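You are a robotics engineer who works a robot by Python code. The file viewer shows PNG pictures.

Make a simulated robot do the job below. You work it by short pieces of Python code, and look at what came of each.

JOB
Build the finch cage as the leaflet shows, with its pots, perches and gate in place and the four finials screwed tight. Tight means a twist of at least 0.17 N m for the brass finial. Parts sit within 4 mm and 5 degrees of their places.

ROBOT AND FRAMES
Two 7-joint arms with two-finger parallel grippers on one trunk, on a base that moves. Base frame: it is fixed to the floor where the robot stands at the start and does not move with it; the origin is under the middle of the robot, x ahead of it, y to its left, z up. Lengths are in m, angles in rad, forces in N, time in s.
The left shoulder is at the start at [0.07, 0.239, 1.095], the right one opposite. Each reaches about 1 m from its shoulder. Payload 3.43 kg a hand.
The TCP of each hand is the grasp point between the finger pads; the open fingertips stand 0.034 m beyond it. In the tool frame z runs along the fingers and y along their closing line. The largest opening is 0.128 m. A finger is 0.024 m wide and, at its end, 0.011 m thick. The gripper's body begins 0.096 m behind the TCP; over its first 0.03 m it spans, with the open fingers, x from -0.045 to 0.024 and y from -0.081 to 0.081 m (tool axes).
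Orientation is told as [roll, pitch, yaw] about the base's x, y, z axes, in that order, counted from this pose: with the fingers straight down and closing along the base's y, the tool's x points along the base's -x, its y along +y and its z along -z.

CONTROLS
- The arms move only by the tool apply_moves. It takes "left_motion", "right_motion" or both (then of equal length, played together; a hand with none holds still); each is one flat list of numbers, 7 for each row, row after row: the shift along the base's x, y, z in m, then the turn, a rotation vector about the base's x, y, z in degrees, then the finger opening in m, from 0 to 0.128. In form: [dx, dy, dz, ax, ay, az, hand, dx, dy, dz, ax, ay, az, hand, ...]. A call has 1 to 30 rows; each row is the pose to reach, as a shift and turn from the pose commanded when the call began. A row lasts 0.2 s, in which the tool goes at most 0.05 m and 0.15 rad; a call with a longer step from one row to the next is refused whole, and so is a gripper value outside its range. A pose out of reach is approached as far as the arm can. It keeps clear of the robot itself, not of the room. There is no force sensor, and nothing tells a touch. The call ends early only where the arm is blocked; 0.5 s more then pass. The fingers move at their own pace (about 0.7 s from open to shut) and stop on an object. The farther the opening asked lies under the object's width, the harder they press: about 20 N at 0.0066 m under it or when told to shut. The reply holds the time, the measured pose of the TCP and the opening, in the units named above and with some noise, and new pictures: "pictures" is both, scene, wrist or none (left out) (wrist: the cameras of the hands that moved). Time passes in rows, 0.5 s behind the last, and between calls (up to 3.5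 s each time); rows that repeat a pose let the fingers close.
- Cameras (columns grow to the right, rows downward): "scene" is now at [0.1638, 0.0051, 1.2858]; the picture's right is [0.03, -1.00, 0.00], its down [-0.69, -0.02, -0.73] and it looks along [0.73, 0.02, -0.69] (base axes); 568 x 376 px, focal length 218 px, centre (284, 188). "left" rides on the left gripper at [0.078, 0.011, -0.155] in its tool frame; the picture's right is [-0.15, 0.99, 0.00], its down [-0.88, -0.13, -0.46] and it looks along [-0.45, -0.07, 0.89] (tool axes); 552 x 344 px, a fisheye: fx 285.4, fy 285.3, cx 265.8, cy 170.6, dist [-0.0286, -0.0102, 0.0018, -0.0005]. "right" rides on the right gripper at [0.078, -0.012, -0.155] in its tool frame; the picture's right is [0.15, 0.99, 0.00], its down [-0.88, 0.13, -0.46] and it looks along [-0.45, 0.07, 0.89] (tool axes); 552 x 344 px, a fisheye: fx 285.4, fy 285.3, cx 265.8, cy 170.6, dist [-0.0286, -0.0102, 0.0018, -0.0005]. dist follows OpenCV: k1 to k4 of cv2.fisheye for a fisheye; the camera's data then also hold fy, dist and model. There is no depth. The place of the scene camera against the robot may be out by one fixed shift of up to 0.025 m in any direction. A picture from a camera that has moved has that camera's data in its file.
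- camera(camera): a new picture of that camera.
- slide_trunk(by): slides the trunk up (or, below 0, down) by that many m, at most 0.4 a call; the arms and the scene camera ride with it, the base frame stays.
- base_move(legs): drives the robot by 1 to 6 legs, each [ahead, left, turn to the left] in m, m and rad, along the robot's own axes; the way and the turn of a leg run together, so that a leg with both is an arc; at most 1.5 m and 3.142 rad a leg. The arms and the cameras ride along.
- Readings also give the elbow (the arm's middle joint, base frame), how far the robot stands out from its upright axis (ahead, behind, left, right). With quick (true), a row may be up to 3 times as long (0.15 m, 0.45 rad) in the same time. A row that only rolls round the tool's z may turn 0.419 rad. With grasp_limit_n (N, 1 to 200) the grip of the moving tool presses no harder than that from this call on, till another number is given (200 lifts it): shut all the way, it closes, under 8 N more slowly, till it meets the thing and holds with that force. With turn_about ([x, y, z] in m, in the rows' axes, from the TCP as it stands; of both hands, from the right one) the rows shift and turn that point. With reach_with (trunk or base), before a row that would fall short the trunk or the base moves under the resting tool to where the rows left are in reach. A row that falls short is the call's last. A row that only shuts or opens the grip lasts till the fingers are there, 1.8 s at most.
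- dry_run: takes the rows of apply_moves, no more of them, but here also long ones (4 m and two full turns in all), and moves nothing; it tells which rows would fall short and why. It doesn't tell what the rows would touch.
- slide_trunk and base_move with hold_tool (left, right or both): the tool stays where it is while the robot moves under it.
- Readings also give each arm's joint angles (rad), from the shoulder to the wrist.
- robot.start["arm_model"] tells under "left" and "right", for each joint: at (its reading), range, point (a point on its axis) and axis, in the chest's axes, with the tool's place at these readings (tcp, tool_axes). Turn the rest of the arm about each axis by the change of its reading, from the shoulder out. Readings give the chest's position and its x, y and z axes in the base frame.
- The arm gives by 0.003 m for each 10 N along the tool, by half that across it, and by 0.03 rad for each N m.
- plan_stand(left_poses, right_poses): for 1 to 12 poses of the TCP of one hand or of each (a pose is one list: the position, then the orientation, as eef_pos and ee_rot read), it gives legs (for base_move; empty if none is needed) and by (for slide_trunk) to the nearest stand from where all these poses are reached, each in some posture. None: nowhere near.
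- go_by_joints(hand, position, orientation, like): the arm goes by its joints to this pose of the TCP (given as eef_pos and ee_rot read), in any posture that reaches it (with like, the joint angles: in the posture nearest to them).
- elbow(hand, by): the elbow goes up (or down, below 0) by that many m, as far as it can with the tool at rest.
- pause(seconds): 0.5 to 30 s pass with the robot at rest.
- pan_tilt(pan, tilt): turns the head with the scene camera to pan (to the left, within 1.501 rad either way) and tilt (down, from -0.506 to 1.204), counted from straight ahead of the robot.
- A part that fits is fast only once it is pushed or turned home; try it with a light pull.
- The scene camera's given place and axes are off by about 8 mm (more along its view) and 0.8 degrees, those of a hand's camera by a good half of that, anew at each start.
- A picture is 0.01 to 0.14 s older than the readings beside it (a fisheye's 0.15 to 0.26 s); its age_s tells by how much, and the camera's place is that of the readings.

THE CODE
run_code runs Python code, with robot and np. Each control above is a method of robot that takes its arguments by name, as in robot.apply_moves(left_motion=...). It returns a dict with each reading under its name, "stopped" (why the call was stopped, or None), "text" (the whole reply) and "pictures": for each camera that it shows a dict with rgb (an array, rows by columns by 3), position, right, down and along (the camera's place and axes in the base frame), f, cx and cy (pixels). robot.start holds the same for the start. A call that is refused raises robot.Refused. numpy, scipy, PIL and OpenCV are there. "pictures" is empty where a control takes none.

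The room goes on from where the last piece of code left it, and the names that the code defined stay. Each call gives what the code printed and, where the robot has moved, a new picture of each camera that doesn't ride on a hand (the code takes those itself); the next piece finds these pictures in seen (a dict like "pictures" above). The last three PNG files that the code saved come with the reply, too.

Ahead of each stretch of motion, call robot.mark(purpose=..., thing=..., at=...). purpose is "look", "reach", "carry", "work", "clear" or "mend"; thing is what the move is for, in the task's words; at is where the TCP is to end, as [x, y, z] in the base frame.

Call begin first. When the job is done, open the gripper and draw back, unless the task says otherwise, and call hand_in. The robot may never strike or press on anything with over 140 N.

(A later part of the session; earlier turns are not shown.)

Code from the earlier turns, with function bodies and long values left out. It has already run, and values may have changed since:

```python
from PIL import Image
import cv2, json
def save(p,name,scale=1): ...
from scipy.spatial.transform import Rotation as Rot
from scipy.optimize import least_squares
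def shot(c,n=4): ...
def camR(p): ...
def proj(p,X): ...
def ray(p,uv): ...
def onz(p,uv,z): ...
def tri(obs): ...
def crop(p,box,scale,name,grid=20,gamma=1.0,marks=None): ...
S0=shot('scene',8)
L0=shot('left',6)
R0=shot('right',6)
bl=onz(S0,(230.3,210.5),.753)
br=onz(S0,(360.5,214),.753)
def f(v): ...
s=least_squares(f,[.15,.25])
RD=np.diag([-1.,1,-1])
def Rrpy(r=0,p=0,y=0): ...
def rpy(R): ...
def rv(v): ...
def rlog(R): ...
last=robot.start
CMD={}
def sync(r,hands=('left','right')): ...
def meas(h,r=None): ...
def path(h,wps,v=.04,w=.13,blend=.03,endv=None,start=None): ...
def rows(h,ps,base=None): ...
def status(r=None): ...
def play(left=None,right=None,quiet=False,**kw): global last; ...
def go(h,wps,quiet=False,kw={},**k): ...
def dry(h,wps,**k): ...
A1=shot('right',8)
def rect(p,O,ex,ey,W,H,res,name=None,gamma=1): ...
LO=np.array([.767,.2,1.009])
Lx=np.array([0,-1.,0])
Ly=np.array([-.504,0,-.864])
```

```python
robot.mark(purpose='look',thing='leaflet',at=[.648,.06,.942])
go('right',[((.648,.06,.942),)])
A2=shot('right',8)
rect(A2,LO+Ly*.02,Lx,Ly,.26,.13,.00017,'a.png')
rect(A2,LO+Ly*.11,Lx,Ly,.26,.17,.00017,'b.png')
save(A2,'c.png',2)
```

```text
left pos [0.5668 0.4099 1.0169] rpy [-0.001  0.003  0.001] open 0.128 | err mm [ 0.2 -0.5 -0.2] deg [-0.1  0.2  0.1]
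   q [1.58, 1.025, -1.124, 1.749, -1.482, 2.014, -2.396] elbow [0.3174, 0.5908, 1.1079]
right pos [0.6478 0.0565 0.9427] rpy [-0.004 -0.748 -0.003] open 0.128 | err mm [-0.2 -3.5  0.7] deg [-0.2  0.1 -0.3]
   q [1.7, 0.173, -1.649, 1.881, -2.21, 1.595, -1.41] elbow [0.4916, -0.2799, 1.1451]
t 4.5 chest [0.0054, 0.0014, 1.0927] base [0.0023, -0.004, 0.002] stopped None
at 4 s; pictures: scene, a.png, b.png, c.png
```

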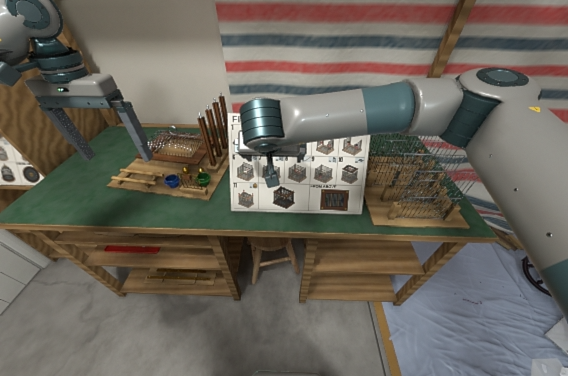

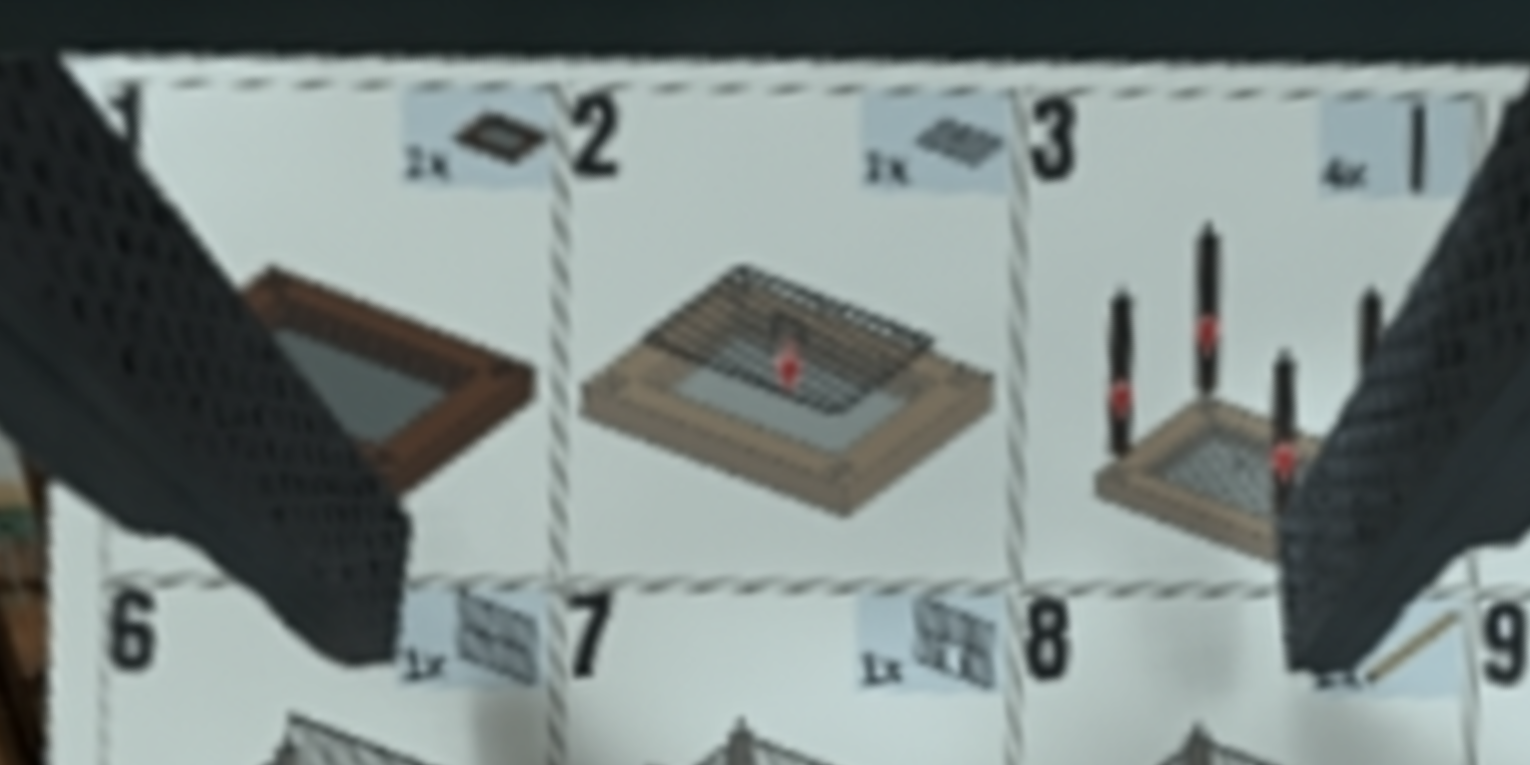

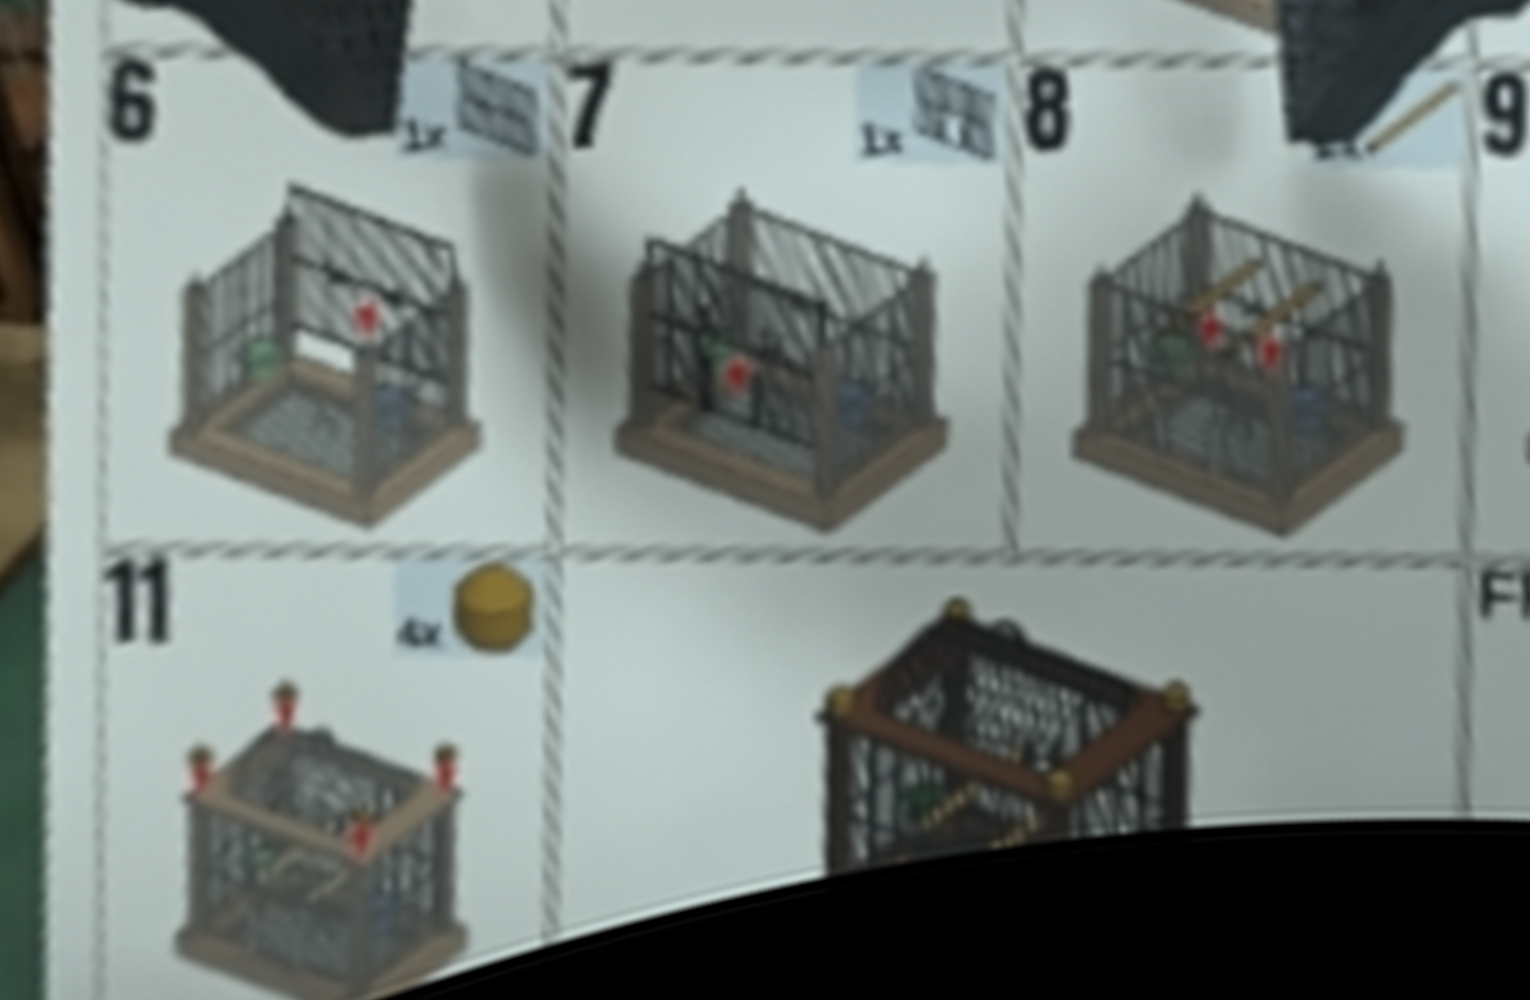

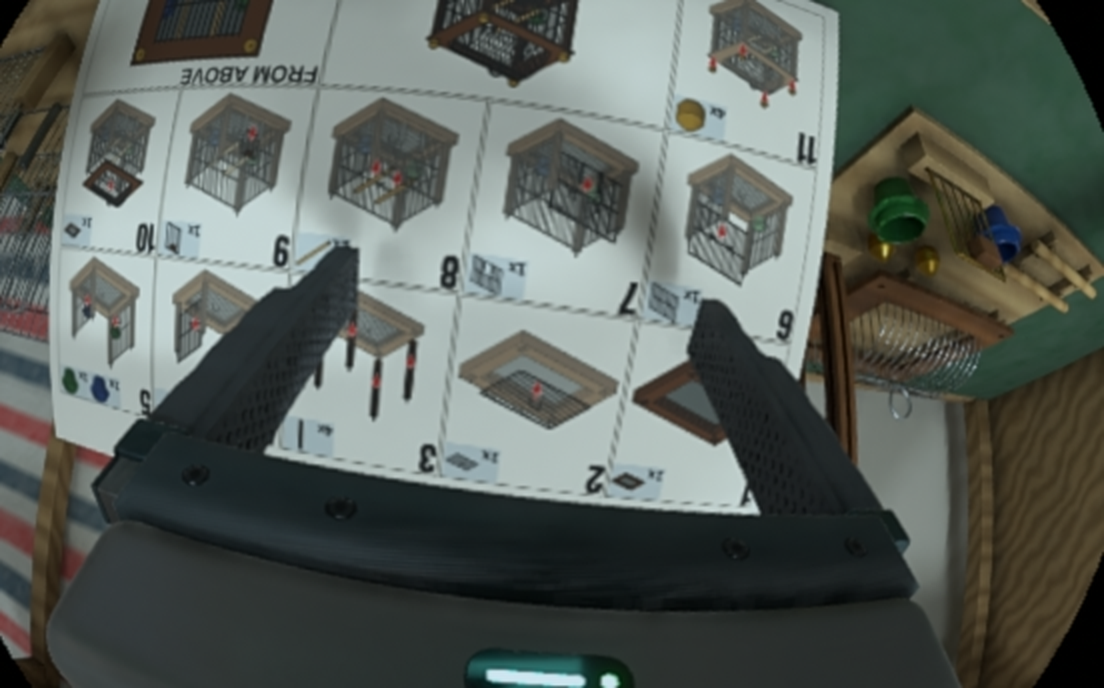

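```python
def ride(r):
    global last
    last=r
    for h in ('left','right'):
        p,R=meas(h,r); CMD[h][0]=p
robot.mark(purpose='look',thing='cage base',at=[.648,.06,1.24])
r=robot.slide_trunk(by=.30); ride(r); status(); print(r['text'])
S1=shot('scene',6); A3=shot('right',6); B3=shot('left',6)
save(S1,'a.png',2.5);save(A3,'b.png',2.5);save(B3,'c.png',2.5)
```

```text
left pos [0.5656 0.4112 1.3168] rpy [-0.001  0.004  0.001] open 0.128 | err mm [0. 0. 0.] deg [-0.1  0.2  0.1]
   q [1.571, 1.028, -1.121, 1.754, -1.484, 2.011, -2.395] elbow [0.3167, 0.5899, 1.4101]
right pos [0.6495 0.0569 1.2415] rpy [-0.002 -0.748 -0.002] open 0.128 | err mm [0. 0. 0.] deg [-0.1  0.1 -0.2]
   q [1.698, 0.173, -1.655, 1.885, -2.215, 1.592, -1.405] elbow [0.495, -0.2806, 1.4473]
t 9.1 chest [0.0061, 0.0019, 1.3954] base [0.0023, -0.004, 0.002] stopped None
time: 9.1
left_eef_pos: [0.5656, 0.4112, 1.3168]
left_ee_rot: [-0.001, 0.004, 0.001]
left_opening: 0.128
left_joint angles: [1.571, 1.028, -1.121, 1.754, -1.484, 2.011, -2.395]
left_elbow: [0.3167, 0.5899, 1.4101]
right_eef_pos: [0.6495, 0.0569, 1.2415]
right_ee_rot: [-0.002, -0.748, -0.002]
right_opening: 0.128
right_joint angles: [1.698, 0.173, -1.655, 1.885, -2.215, 1.592, -1.405]
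right_elbow: [0.495, -0.2806, 1.4473]
trunk travel left (down, up): [-0.875, 0.065]
robot x, y, heading: [0.0023, -0.004, 0.002]
stands out: [0.681, 0.299, 0.676, 0.341]
chest position: [0.0061, 0.0019, 1.3954]
chest axes: [[1.0, 0.0, -0.0043], [0.0, 1.0, -0.0018], [0.0043, 0.0018, 1.0]]
head pan, tilt: [0.035, 0.752]
at 9 s; pictures: scene, a.png, b.png, c.png
```

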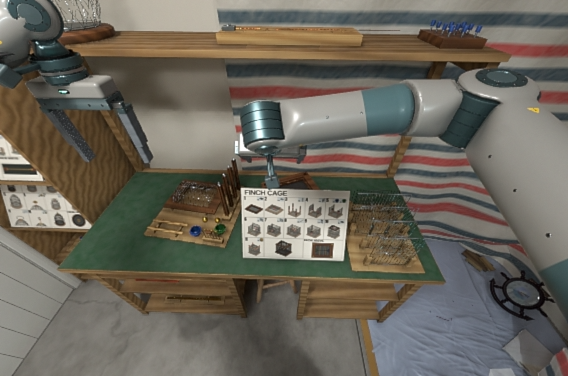

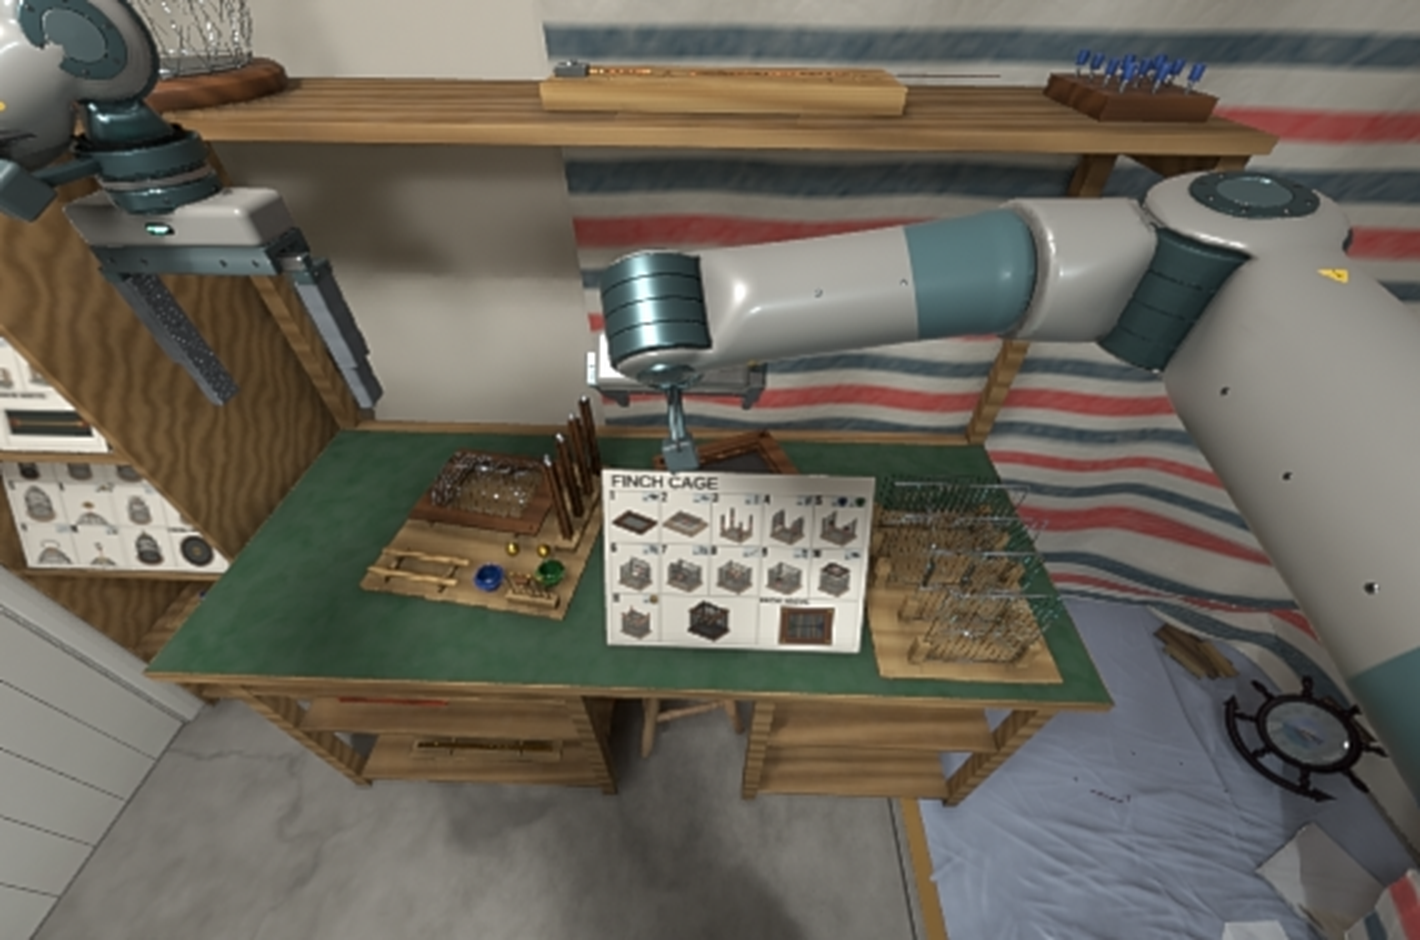

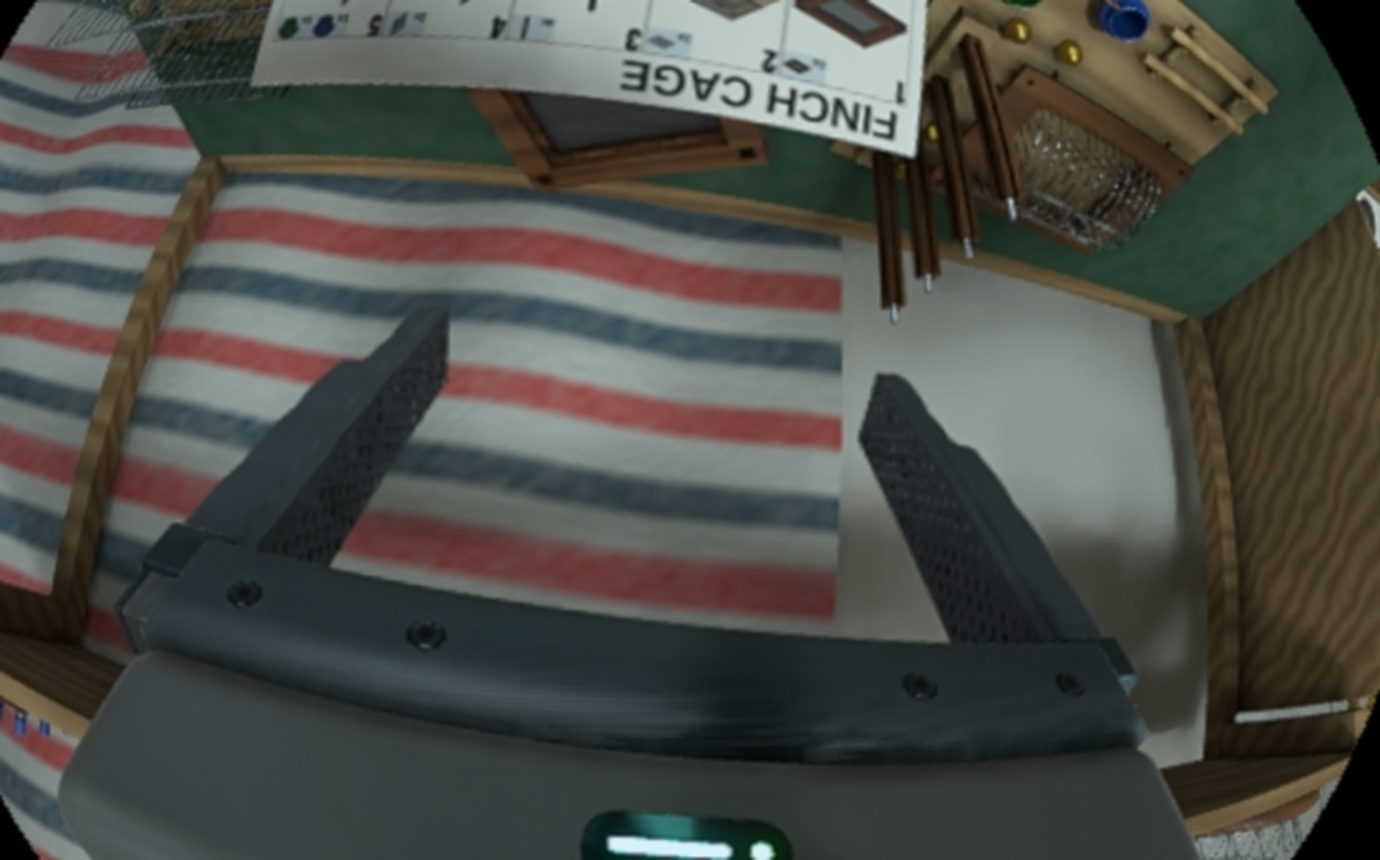

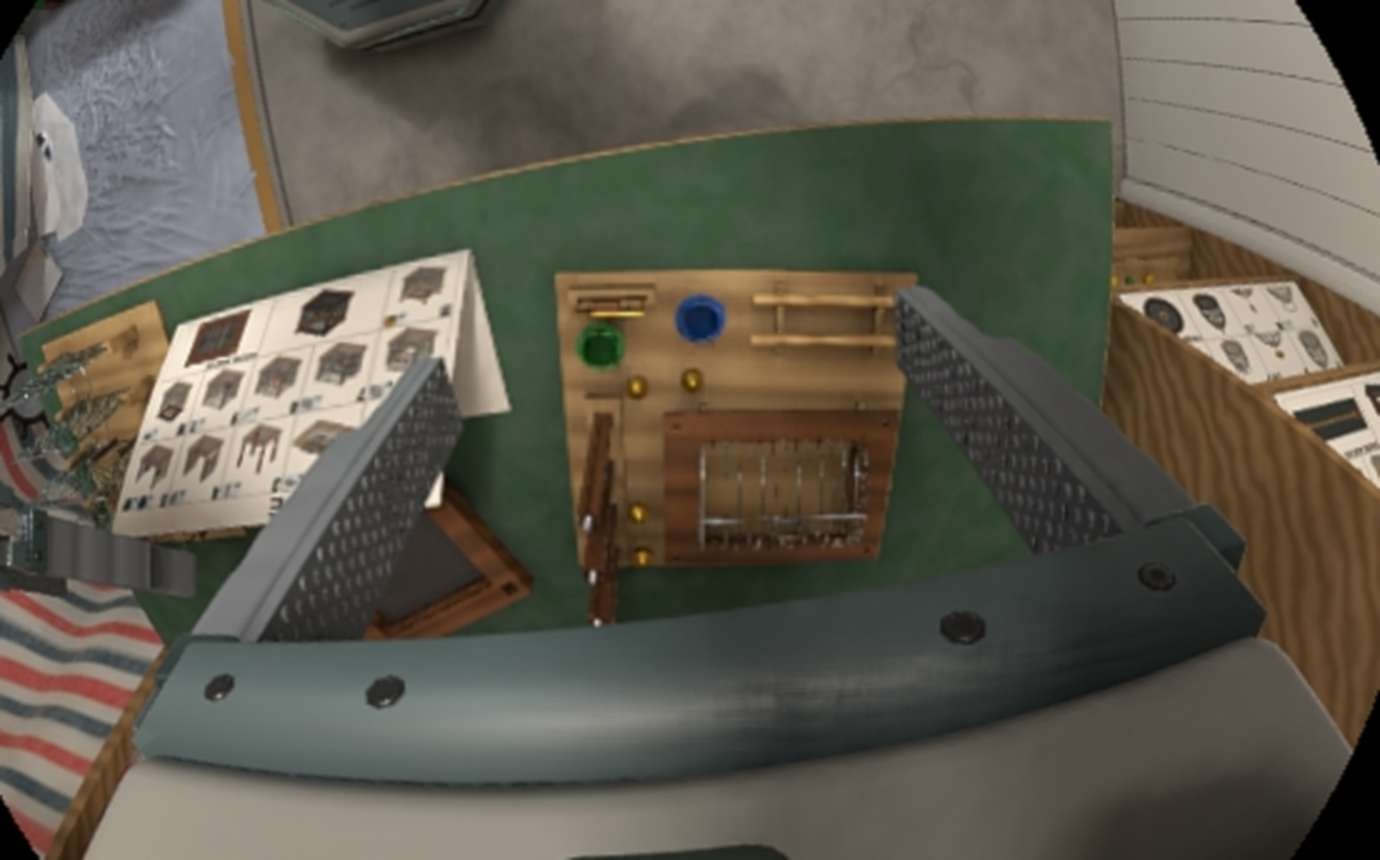

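```python
crop(S1,(400,10,540,200),6,'a.png'); crop(A3,(0,0,330,310),4,'b.png',gamma=.7); crop(B3,(130,90,380,265),6,'c.png',gamma=.8)
```

```text
at 9 s; pictures: a.png, b.png, c.png
```

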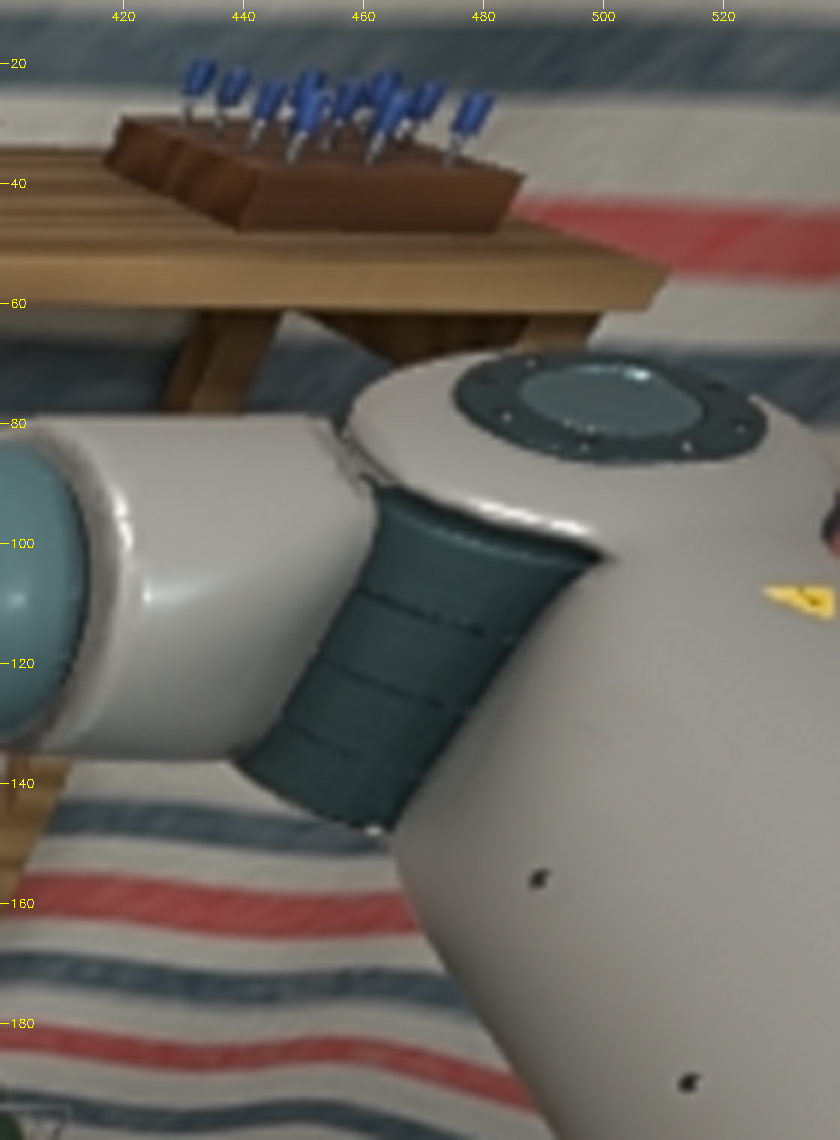

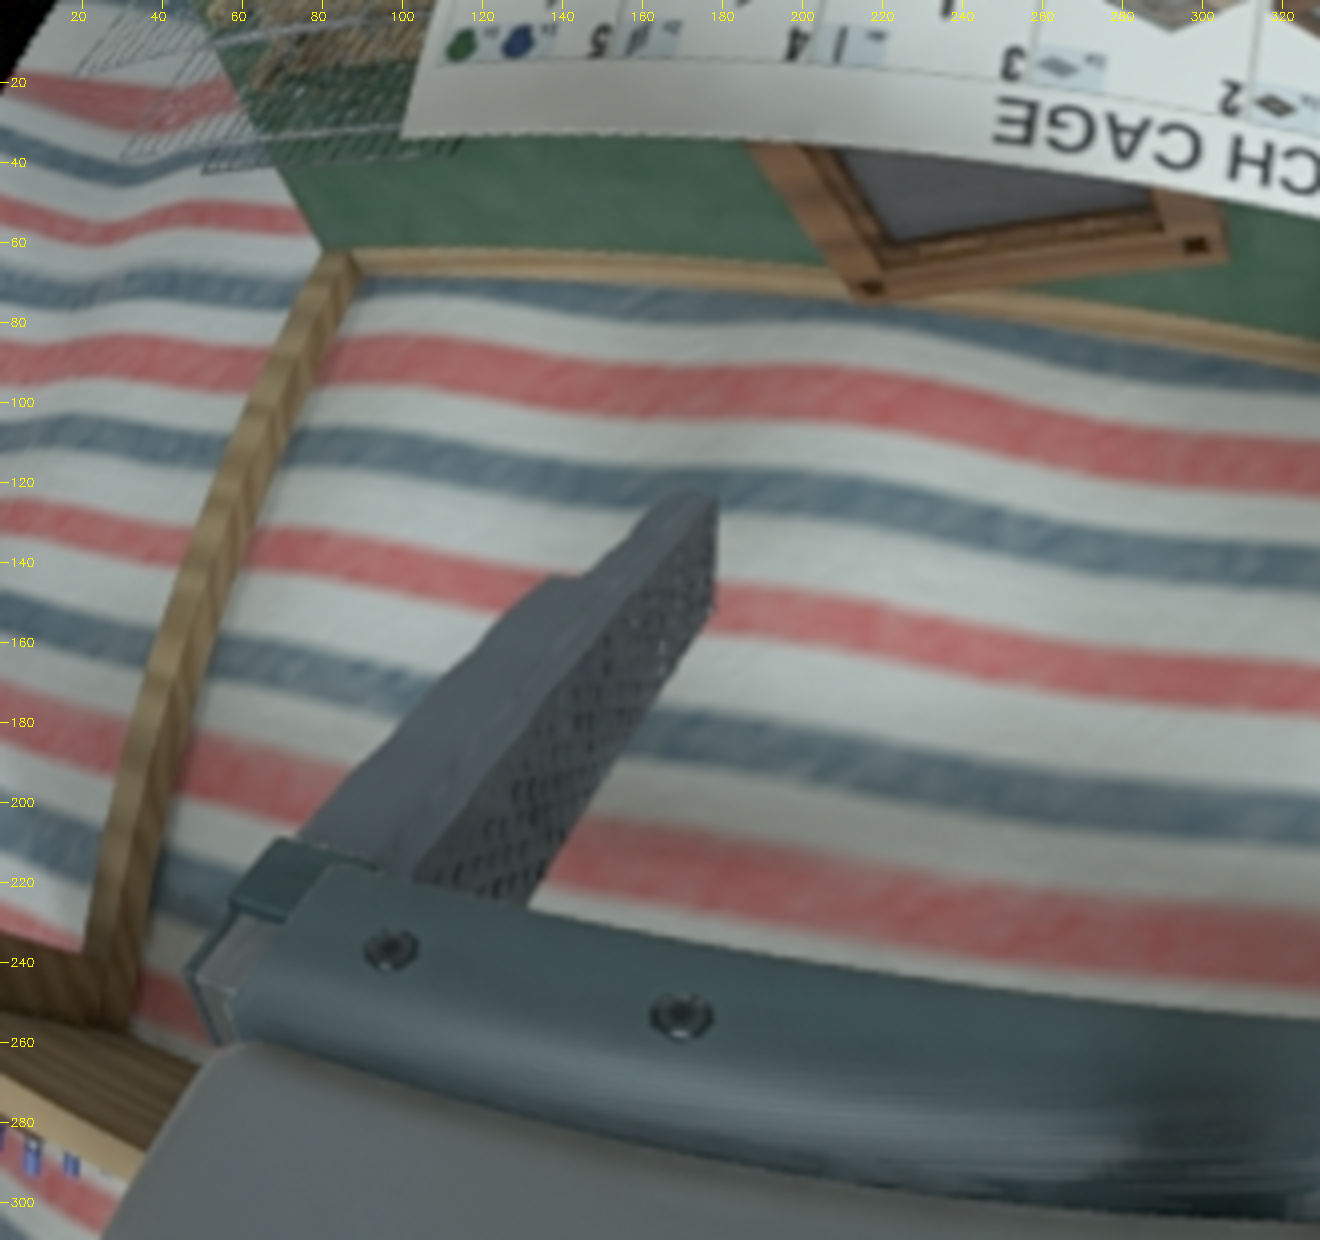

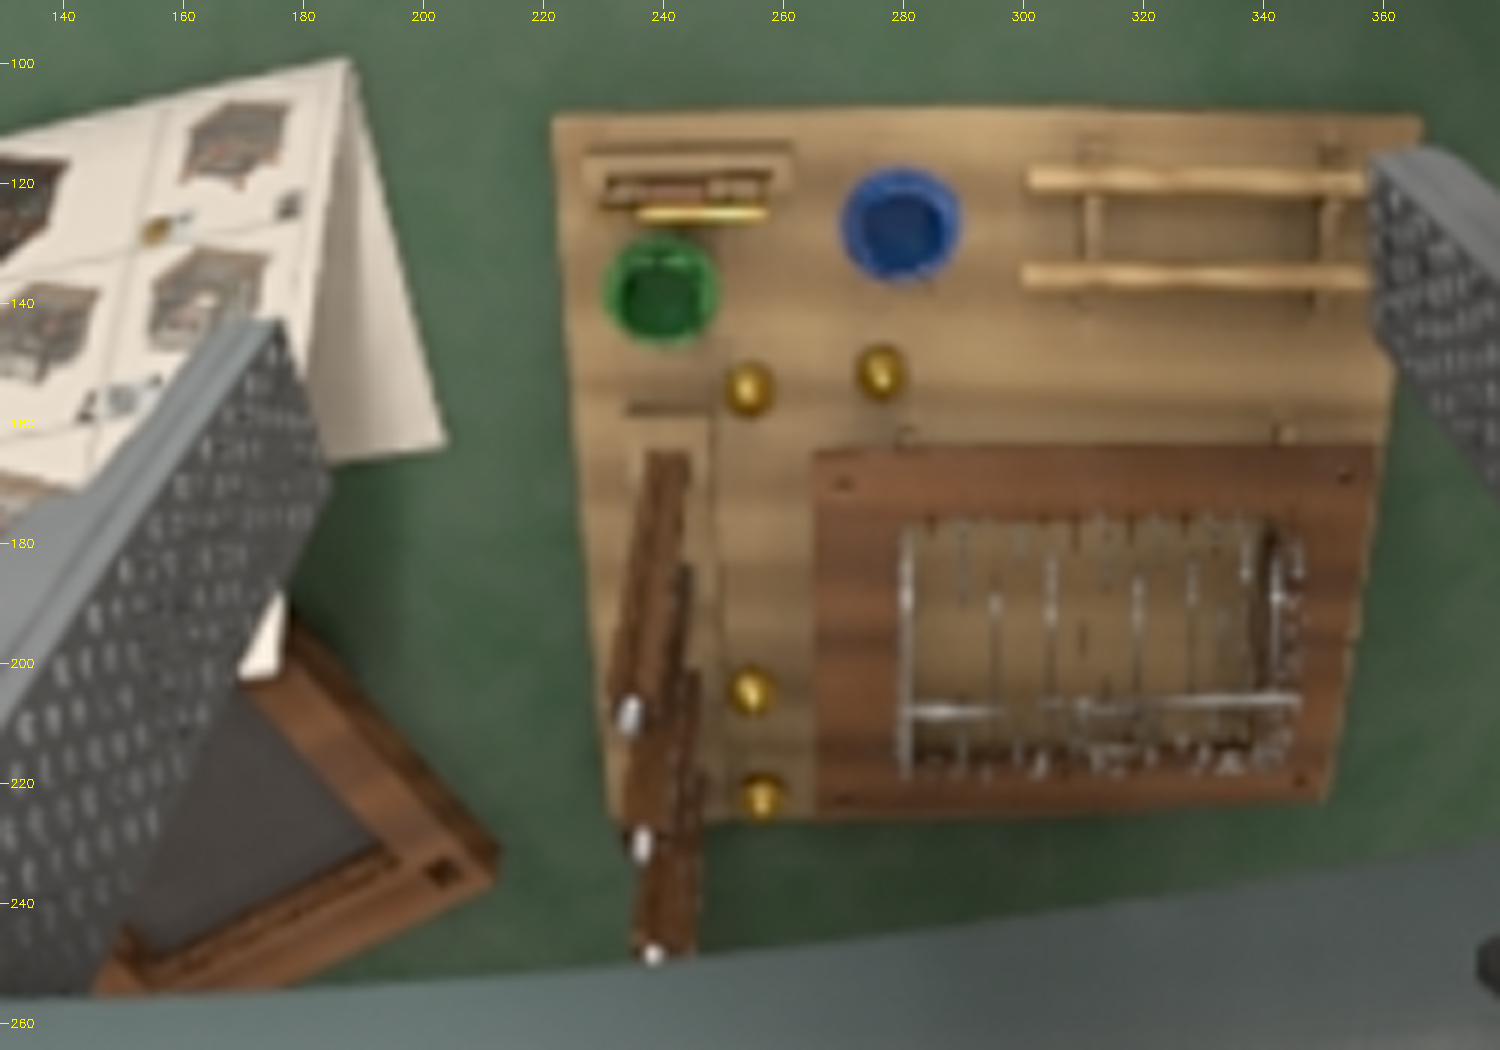

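```python
# shelf
for uv in [(511,54.5),(507,61.5)]:
    d=ray(S1,uv); t=(-.595-S1['position'][1])/d[1]; print('shelf front corner',S1['position']+t*d)
print('post top',tri([(S1,(440,61.5)),(A3,(27,256))]))
for x in (.88,.9,.92,.95):
    d=ray(S1,(440,61.5)); a=S1['position']+d*(x-S1['position'][0])/d[0]
    d=ray(A3,(28,286.5)); b=A3['position']+d*(x-A3['position'][0])/d[0]
    print(x,a,b)
print('base hole back-left',tri([(A3,(298,60.5)),(B3,(203,234.7))]))
print('base hole back-right',onz(A3,(217.5,71.5),.785))
print('base corner',onz(B3,(212.5,236),.785),onz(B3,(177,200),.785))
for a,b in [((404.5,83),(234.3,208.5)),((387,99),(236.2,230)),((371.5,113),(238.3,248.5))]:
    print('stud',tri([(A3,a),(B3,b)]))
AM=robot.start['arm_model']
def fk(h,q,full=False):
    m=AM[h]; R=np.eye(3); t=np.zeros(3); pts=[];axs=[]
    for i in range(7):
        a=np.array(m['axis'][i]);a=a/np.linalg.norm(a);p=np.array(m['point'][i])
        pts.append(R@p+t);axs.append(R@a)
        Ri=rv(a*(q[i]-m['at'][i])); t=t+R@(p-Ri@p); R=R@Ri
    T=np.array(m['tool_axes']).T
    if full: return R@np.array(m['tcp'])+t,R@T,np.array(pts),np.array(axs)
    return R@np.array(m['tcp'])+t,R@T
def chest(r=None):
    r=r or last; return np.array(r['chest position']),np.array(r['chest axes']).T
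c,C=chest()
for h in ('left','right'):
    p,R=fk(h,last[h+'_joint angles']); print(h,c+C@p-last[h+'_eef_pos'],np.degrees(rlog(C@R@meas(h)[1].T)))
for q4 in (0.035,.2,.4,.6,.8,1):
    q=np.array(AM['right']['at']);q[3]=q4; _,_,P,_=fk('right',q,True); print(q4,np.linalg.norm(P[5]-P[1]))
```

```text
shelf front corner [ 0.8761 -0.595   1.4433]
shelf front corner [ 0.8749 -0.595   1.4264]
post top (array([ 1.0888, -0.5195,  1.3879]), [array([-3.2, -3.8]), array([-4.3, -5.2])])
0.88 [ 0.88   -0.414   1.4235] [ 0.88   -0.2999  1.4161]
0.9 [ 0.9    -0.4258  1.4189] [ 0.9    -0.3176  1.4218]
0.92 [ 0.92   -0.4375  1.4143] [ 0.92   -0.3353  1.4276]
0.95 [ 0.95   -0.4552  1.4075] [ 0.95   -0.3618  1.4361]
base hole back-left (array([1.0345, 0.1361, 0.7853]), [array([ 0.3, -0.6]), array([-0.1,  0.5])])
base hole back-right [ 1.129  -0.0794  0.785 ]
base corner [1.0412 0.1667 0.785 ] [0.8939 0.0924 0.785 ]
stud (array([0.8252, 0.3019, 0.9741]), [array([ 1.3, -2.1]), array([-0.4,  2.1])])
stud (array([0.8839, 0.2936, 0.9739]), [array([ 1.2, -1.9]), array([-0.4,  2. ])])
stud (array([0.9423, 0.2858, 0.9729]), [array([ 1.2, -2. ]), array([-0.5,  2.1])])
left [-0.0023 -0.0012  0.0033] [-0.0107 -0.3197  0.0145]
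right [-0.0035 -0.0014  0.004 ] [ 0.0469 -0.2779 -0.0871]
0.035 0.7659217814750218
0.2 0.7676536748388281
0.4 0.7628532520958743
0.6 0.7505419079204093
0.8 0.7308482569101359
1 0.7039788463014269
at 9 s; pictures: none, as the robot has not moved
```

```python
crop(B3,(0,0,260,140),5,'a.png',gamma=.7); crop(L0,(0,0,260,140),5,'b.png',gamma=.7); crop(R0,(140,0,400,140),5,'c.png',gamma=.7)
for uv in [(237,300),(302,303),(398,305),(122,296)]: print(onz(S0,uv,0))
```

```text
[0.6092 0.2813 0.    ]
[ 0.6063 -0.08    0.    ]
[ 0.6145 -0.606   0.    ]
[0.6076 0.933  0.    ]
at 9 s; pictures: a.png, b.png, c.png
```

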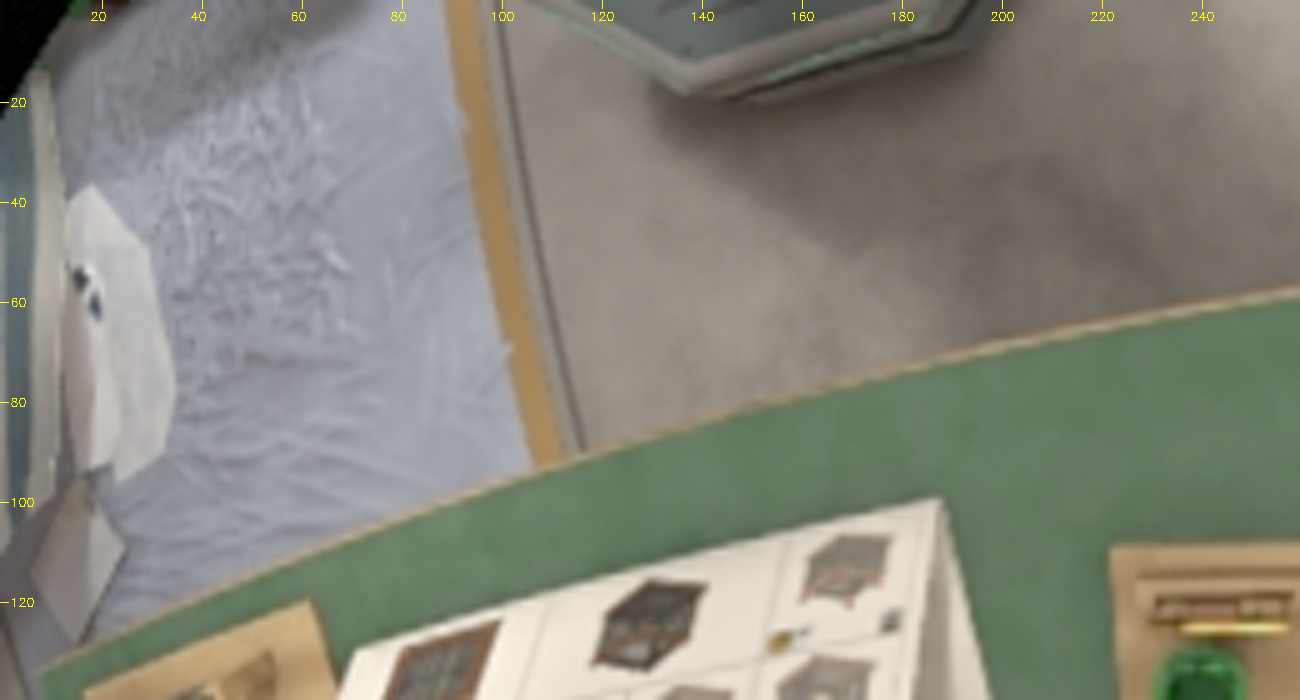

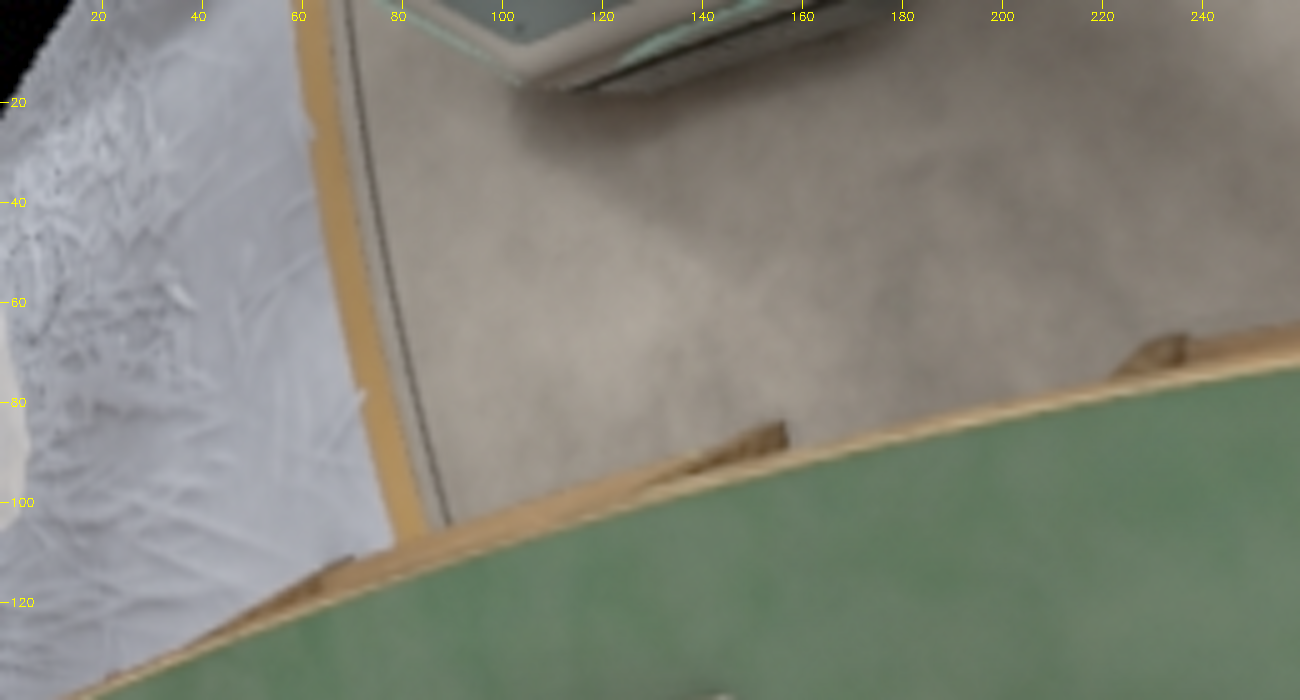

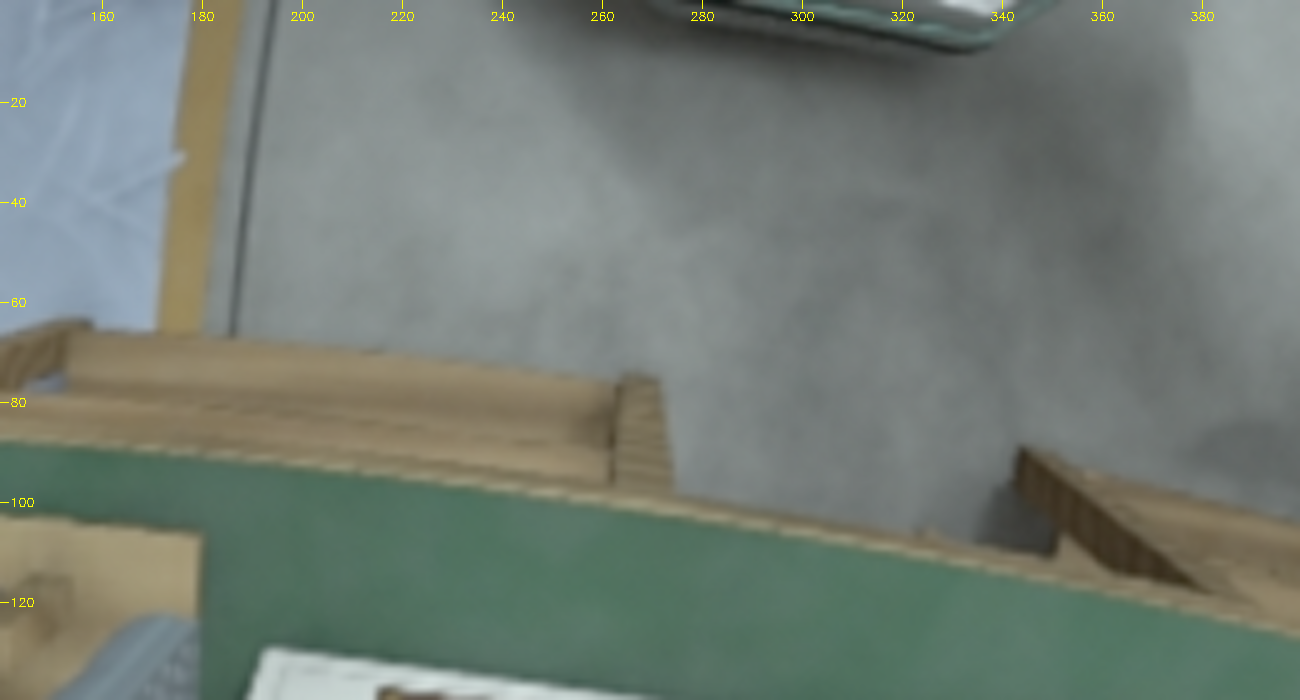

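```python
X,e=tri([(B3,(137,19)),(L0,(105,17))]);print(X,e)
print(onz(B3,(187,8),X[2]),onz(B3,(106,0),X[2]),onz(R0,(335,10),X[2]))
print(tri([(B3,(187,8)),(R0,(335,10))]))
print(onz(B3,(192,9),.03),onz(B3,(150,20),.03))
for x in (1.0,1.05,1.13):
    r=robot.plan_stand(left_poses=[[x,-.08,1.0,0,0,.4]]); print(r['text'])
```

```text
[ 0.2574 -0.1626  0.1715] [array([ 0.1, -0.4]), array([-0.1,  0.5])]
[0.2796 0.0909 0.1715] [ 0.0944 -0.32    0.1715] [0.2809 0.123  0.1715]
(array([0.2906, 0.1081, 0.2392]), [array([0., 0.]), array([ 0., -0.])])
[0.269  0.0794 0.03  ] [ 0.2637 -0.1536  0.03  ]
legs: [[0.225, -0.15, 0.0], [0.0, 0.0, -0.524]]
by: -0.1
legs: [[0.225, -0.075, 0.0], [0.0, 0.0, -1.047]]
by: 0.0
legs: [[0.3, 0.075, 0.0], [0.0, 0.0, -1.047]]
by: -0.1
at 9 s; pictures: scene
```

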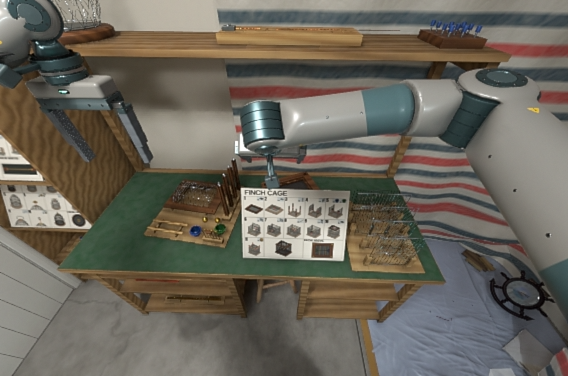

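```python
robot.mark(purpose='reach',thing='floor grille',at=[.382,.509,1.09])
r=robot.slide_trunk(by=-.17); ride(r); status()
wl=[((.382,.509,1.09),Rrpy(0,0,np.pi/4),.128)]
wr=[((.50,-.22,1.05),Rrpy(0,-.3,0)),((.38,-.42,.97),Rrpy(0,0,0))]
dry('left',wl);dry('right',wr)
```

```text
left pos [0.5656 0.4101 1.1488] rpy [-0.001  0.003  0.001] open 0.128 | err mm [0. 0. 0.] deg [-0.1  0.2  0.1]
   q [1.566, 1.026, -1.115, 1.756, -1.485, 2.012, -2.395] elbow [0.3175, 0.5932, 1.2427]
right pos [0.6489 0.0572 1.0729] rpy [-0.002 -0.749 -0.002] open 0.128 | err mm [0. 0. 0.] deg [-0.1  0.1 -0.2]
   q [1.698, 0.171, -1.656, 1.885, -2.215, 1.59, -1.403] elbow [0.4955, -0.2795, 1.2797]
t 11.7 chest [0.0063, 0.0022, 1.2275] base [0.0023, -0.004, 0.002] stopped None
every row is in reach
every row is in reach
at 12 s; pictures: scene
```

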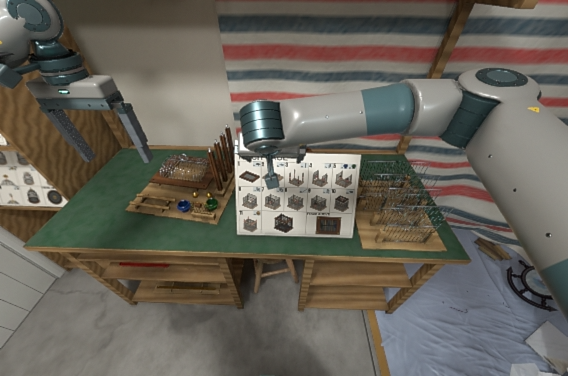

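```python
PIC={'S0':S0,'L0':L0,'R0':R0,'A1':A1,'A2':A2,'S1':S1,'A3':A3,'B3':B3}
def shot(c,n=6,name=None):
    global last
    rs=[robot.camera(camera=c) for i in range(n)]
    ps=[r['pictures'][c] for r in rs]
    p=dict(ps[-1]); k0=1 if n>2 else 0
    ps=ps[k0:]; rs=rs[k0:]
    p['f32']=np.mean([q['rgb'].astype(np.float32) for q in ps],0)
    p['rgb']=np.clip(p['f32']+.5,0,255).astype(np.uint8)
    for k in ['position','right','down','along']: p[k]=np.mean([q[k] for q in ps],0)
    p['cam']=c
    if 'left_eef_pos' in rs[-1]:
        p['tcp']=np.mean([r['left_eef_pos'] for r in rs],0)
        p['Rt']=Rot.from_matrix([Rrpy(*r['left_ee_rot']) for r in rs]).mean().as_matrix()
        p['open']=np.mean([r['left_opening'] for r in rs])
    if name: PIC[name]=p
    return p
L1=shot('left',6,'L1'); print([k for k in L1])
robot.mark(purpose='reach',thing='floor grille',at=[.382,.509,1.09])
play(left=path('left',wl,v=.025,w=.07),right=path('right',wr))
L2=shot('left',6,'L2'); S2=shot('scene',6,'S2')
save(L1,'a.png',2);save(L2,'b.png',2);crop(S2,(350,140,480,270),8,'c.png',gamma=.8)
```

```text
['position', 'right', 'down', 'along', 'f', 'cx', 'cy', 'fy', 'dist', 'model', 'age_s', 'rgb', 'f32', 'cam']
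left pos [0.3826 0.5099 1.0924] rpy [-0.002  0.002  0.79 ] open 0.128 | err mm [0.6 0.9 2.4] deg [-0.2 -0.   0.3]
   q [1.632, 1.585, -1.314, 2.169, -1.388, 1.827, -1.744] elbow [0.0957, 0.6691, 1.2366]
right pos [ 0.3795 -0.4197  0.9693] rpy [ 0.002 -0.002 -0.002] open 0.128 | err mm [-0.5  0.3 -0.7] deg [ 0.1 -0.1 -0.1]
   q [1.543, 1.478, -1.609, 2.374, -1.623, 1.522, -2.243] elbow [0.1401, -0.662, 1.2205]
t 16.3 chest [0.0031, -0.0015, 1.2253] base [0.0023, -0.004, 0.002] stopped None
at 16 s; pictures: scene, a.png, b.png, c.png
```

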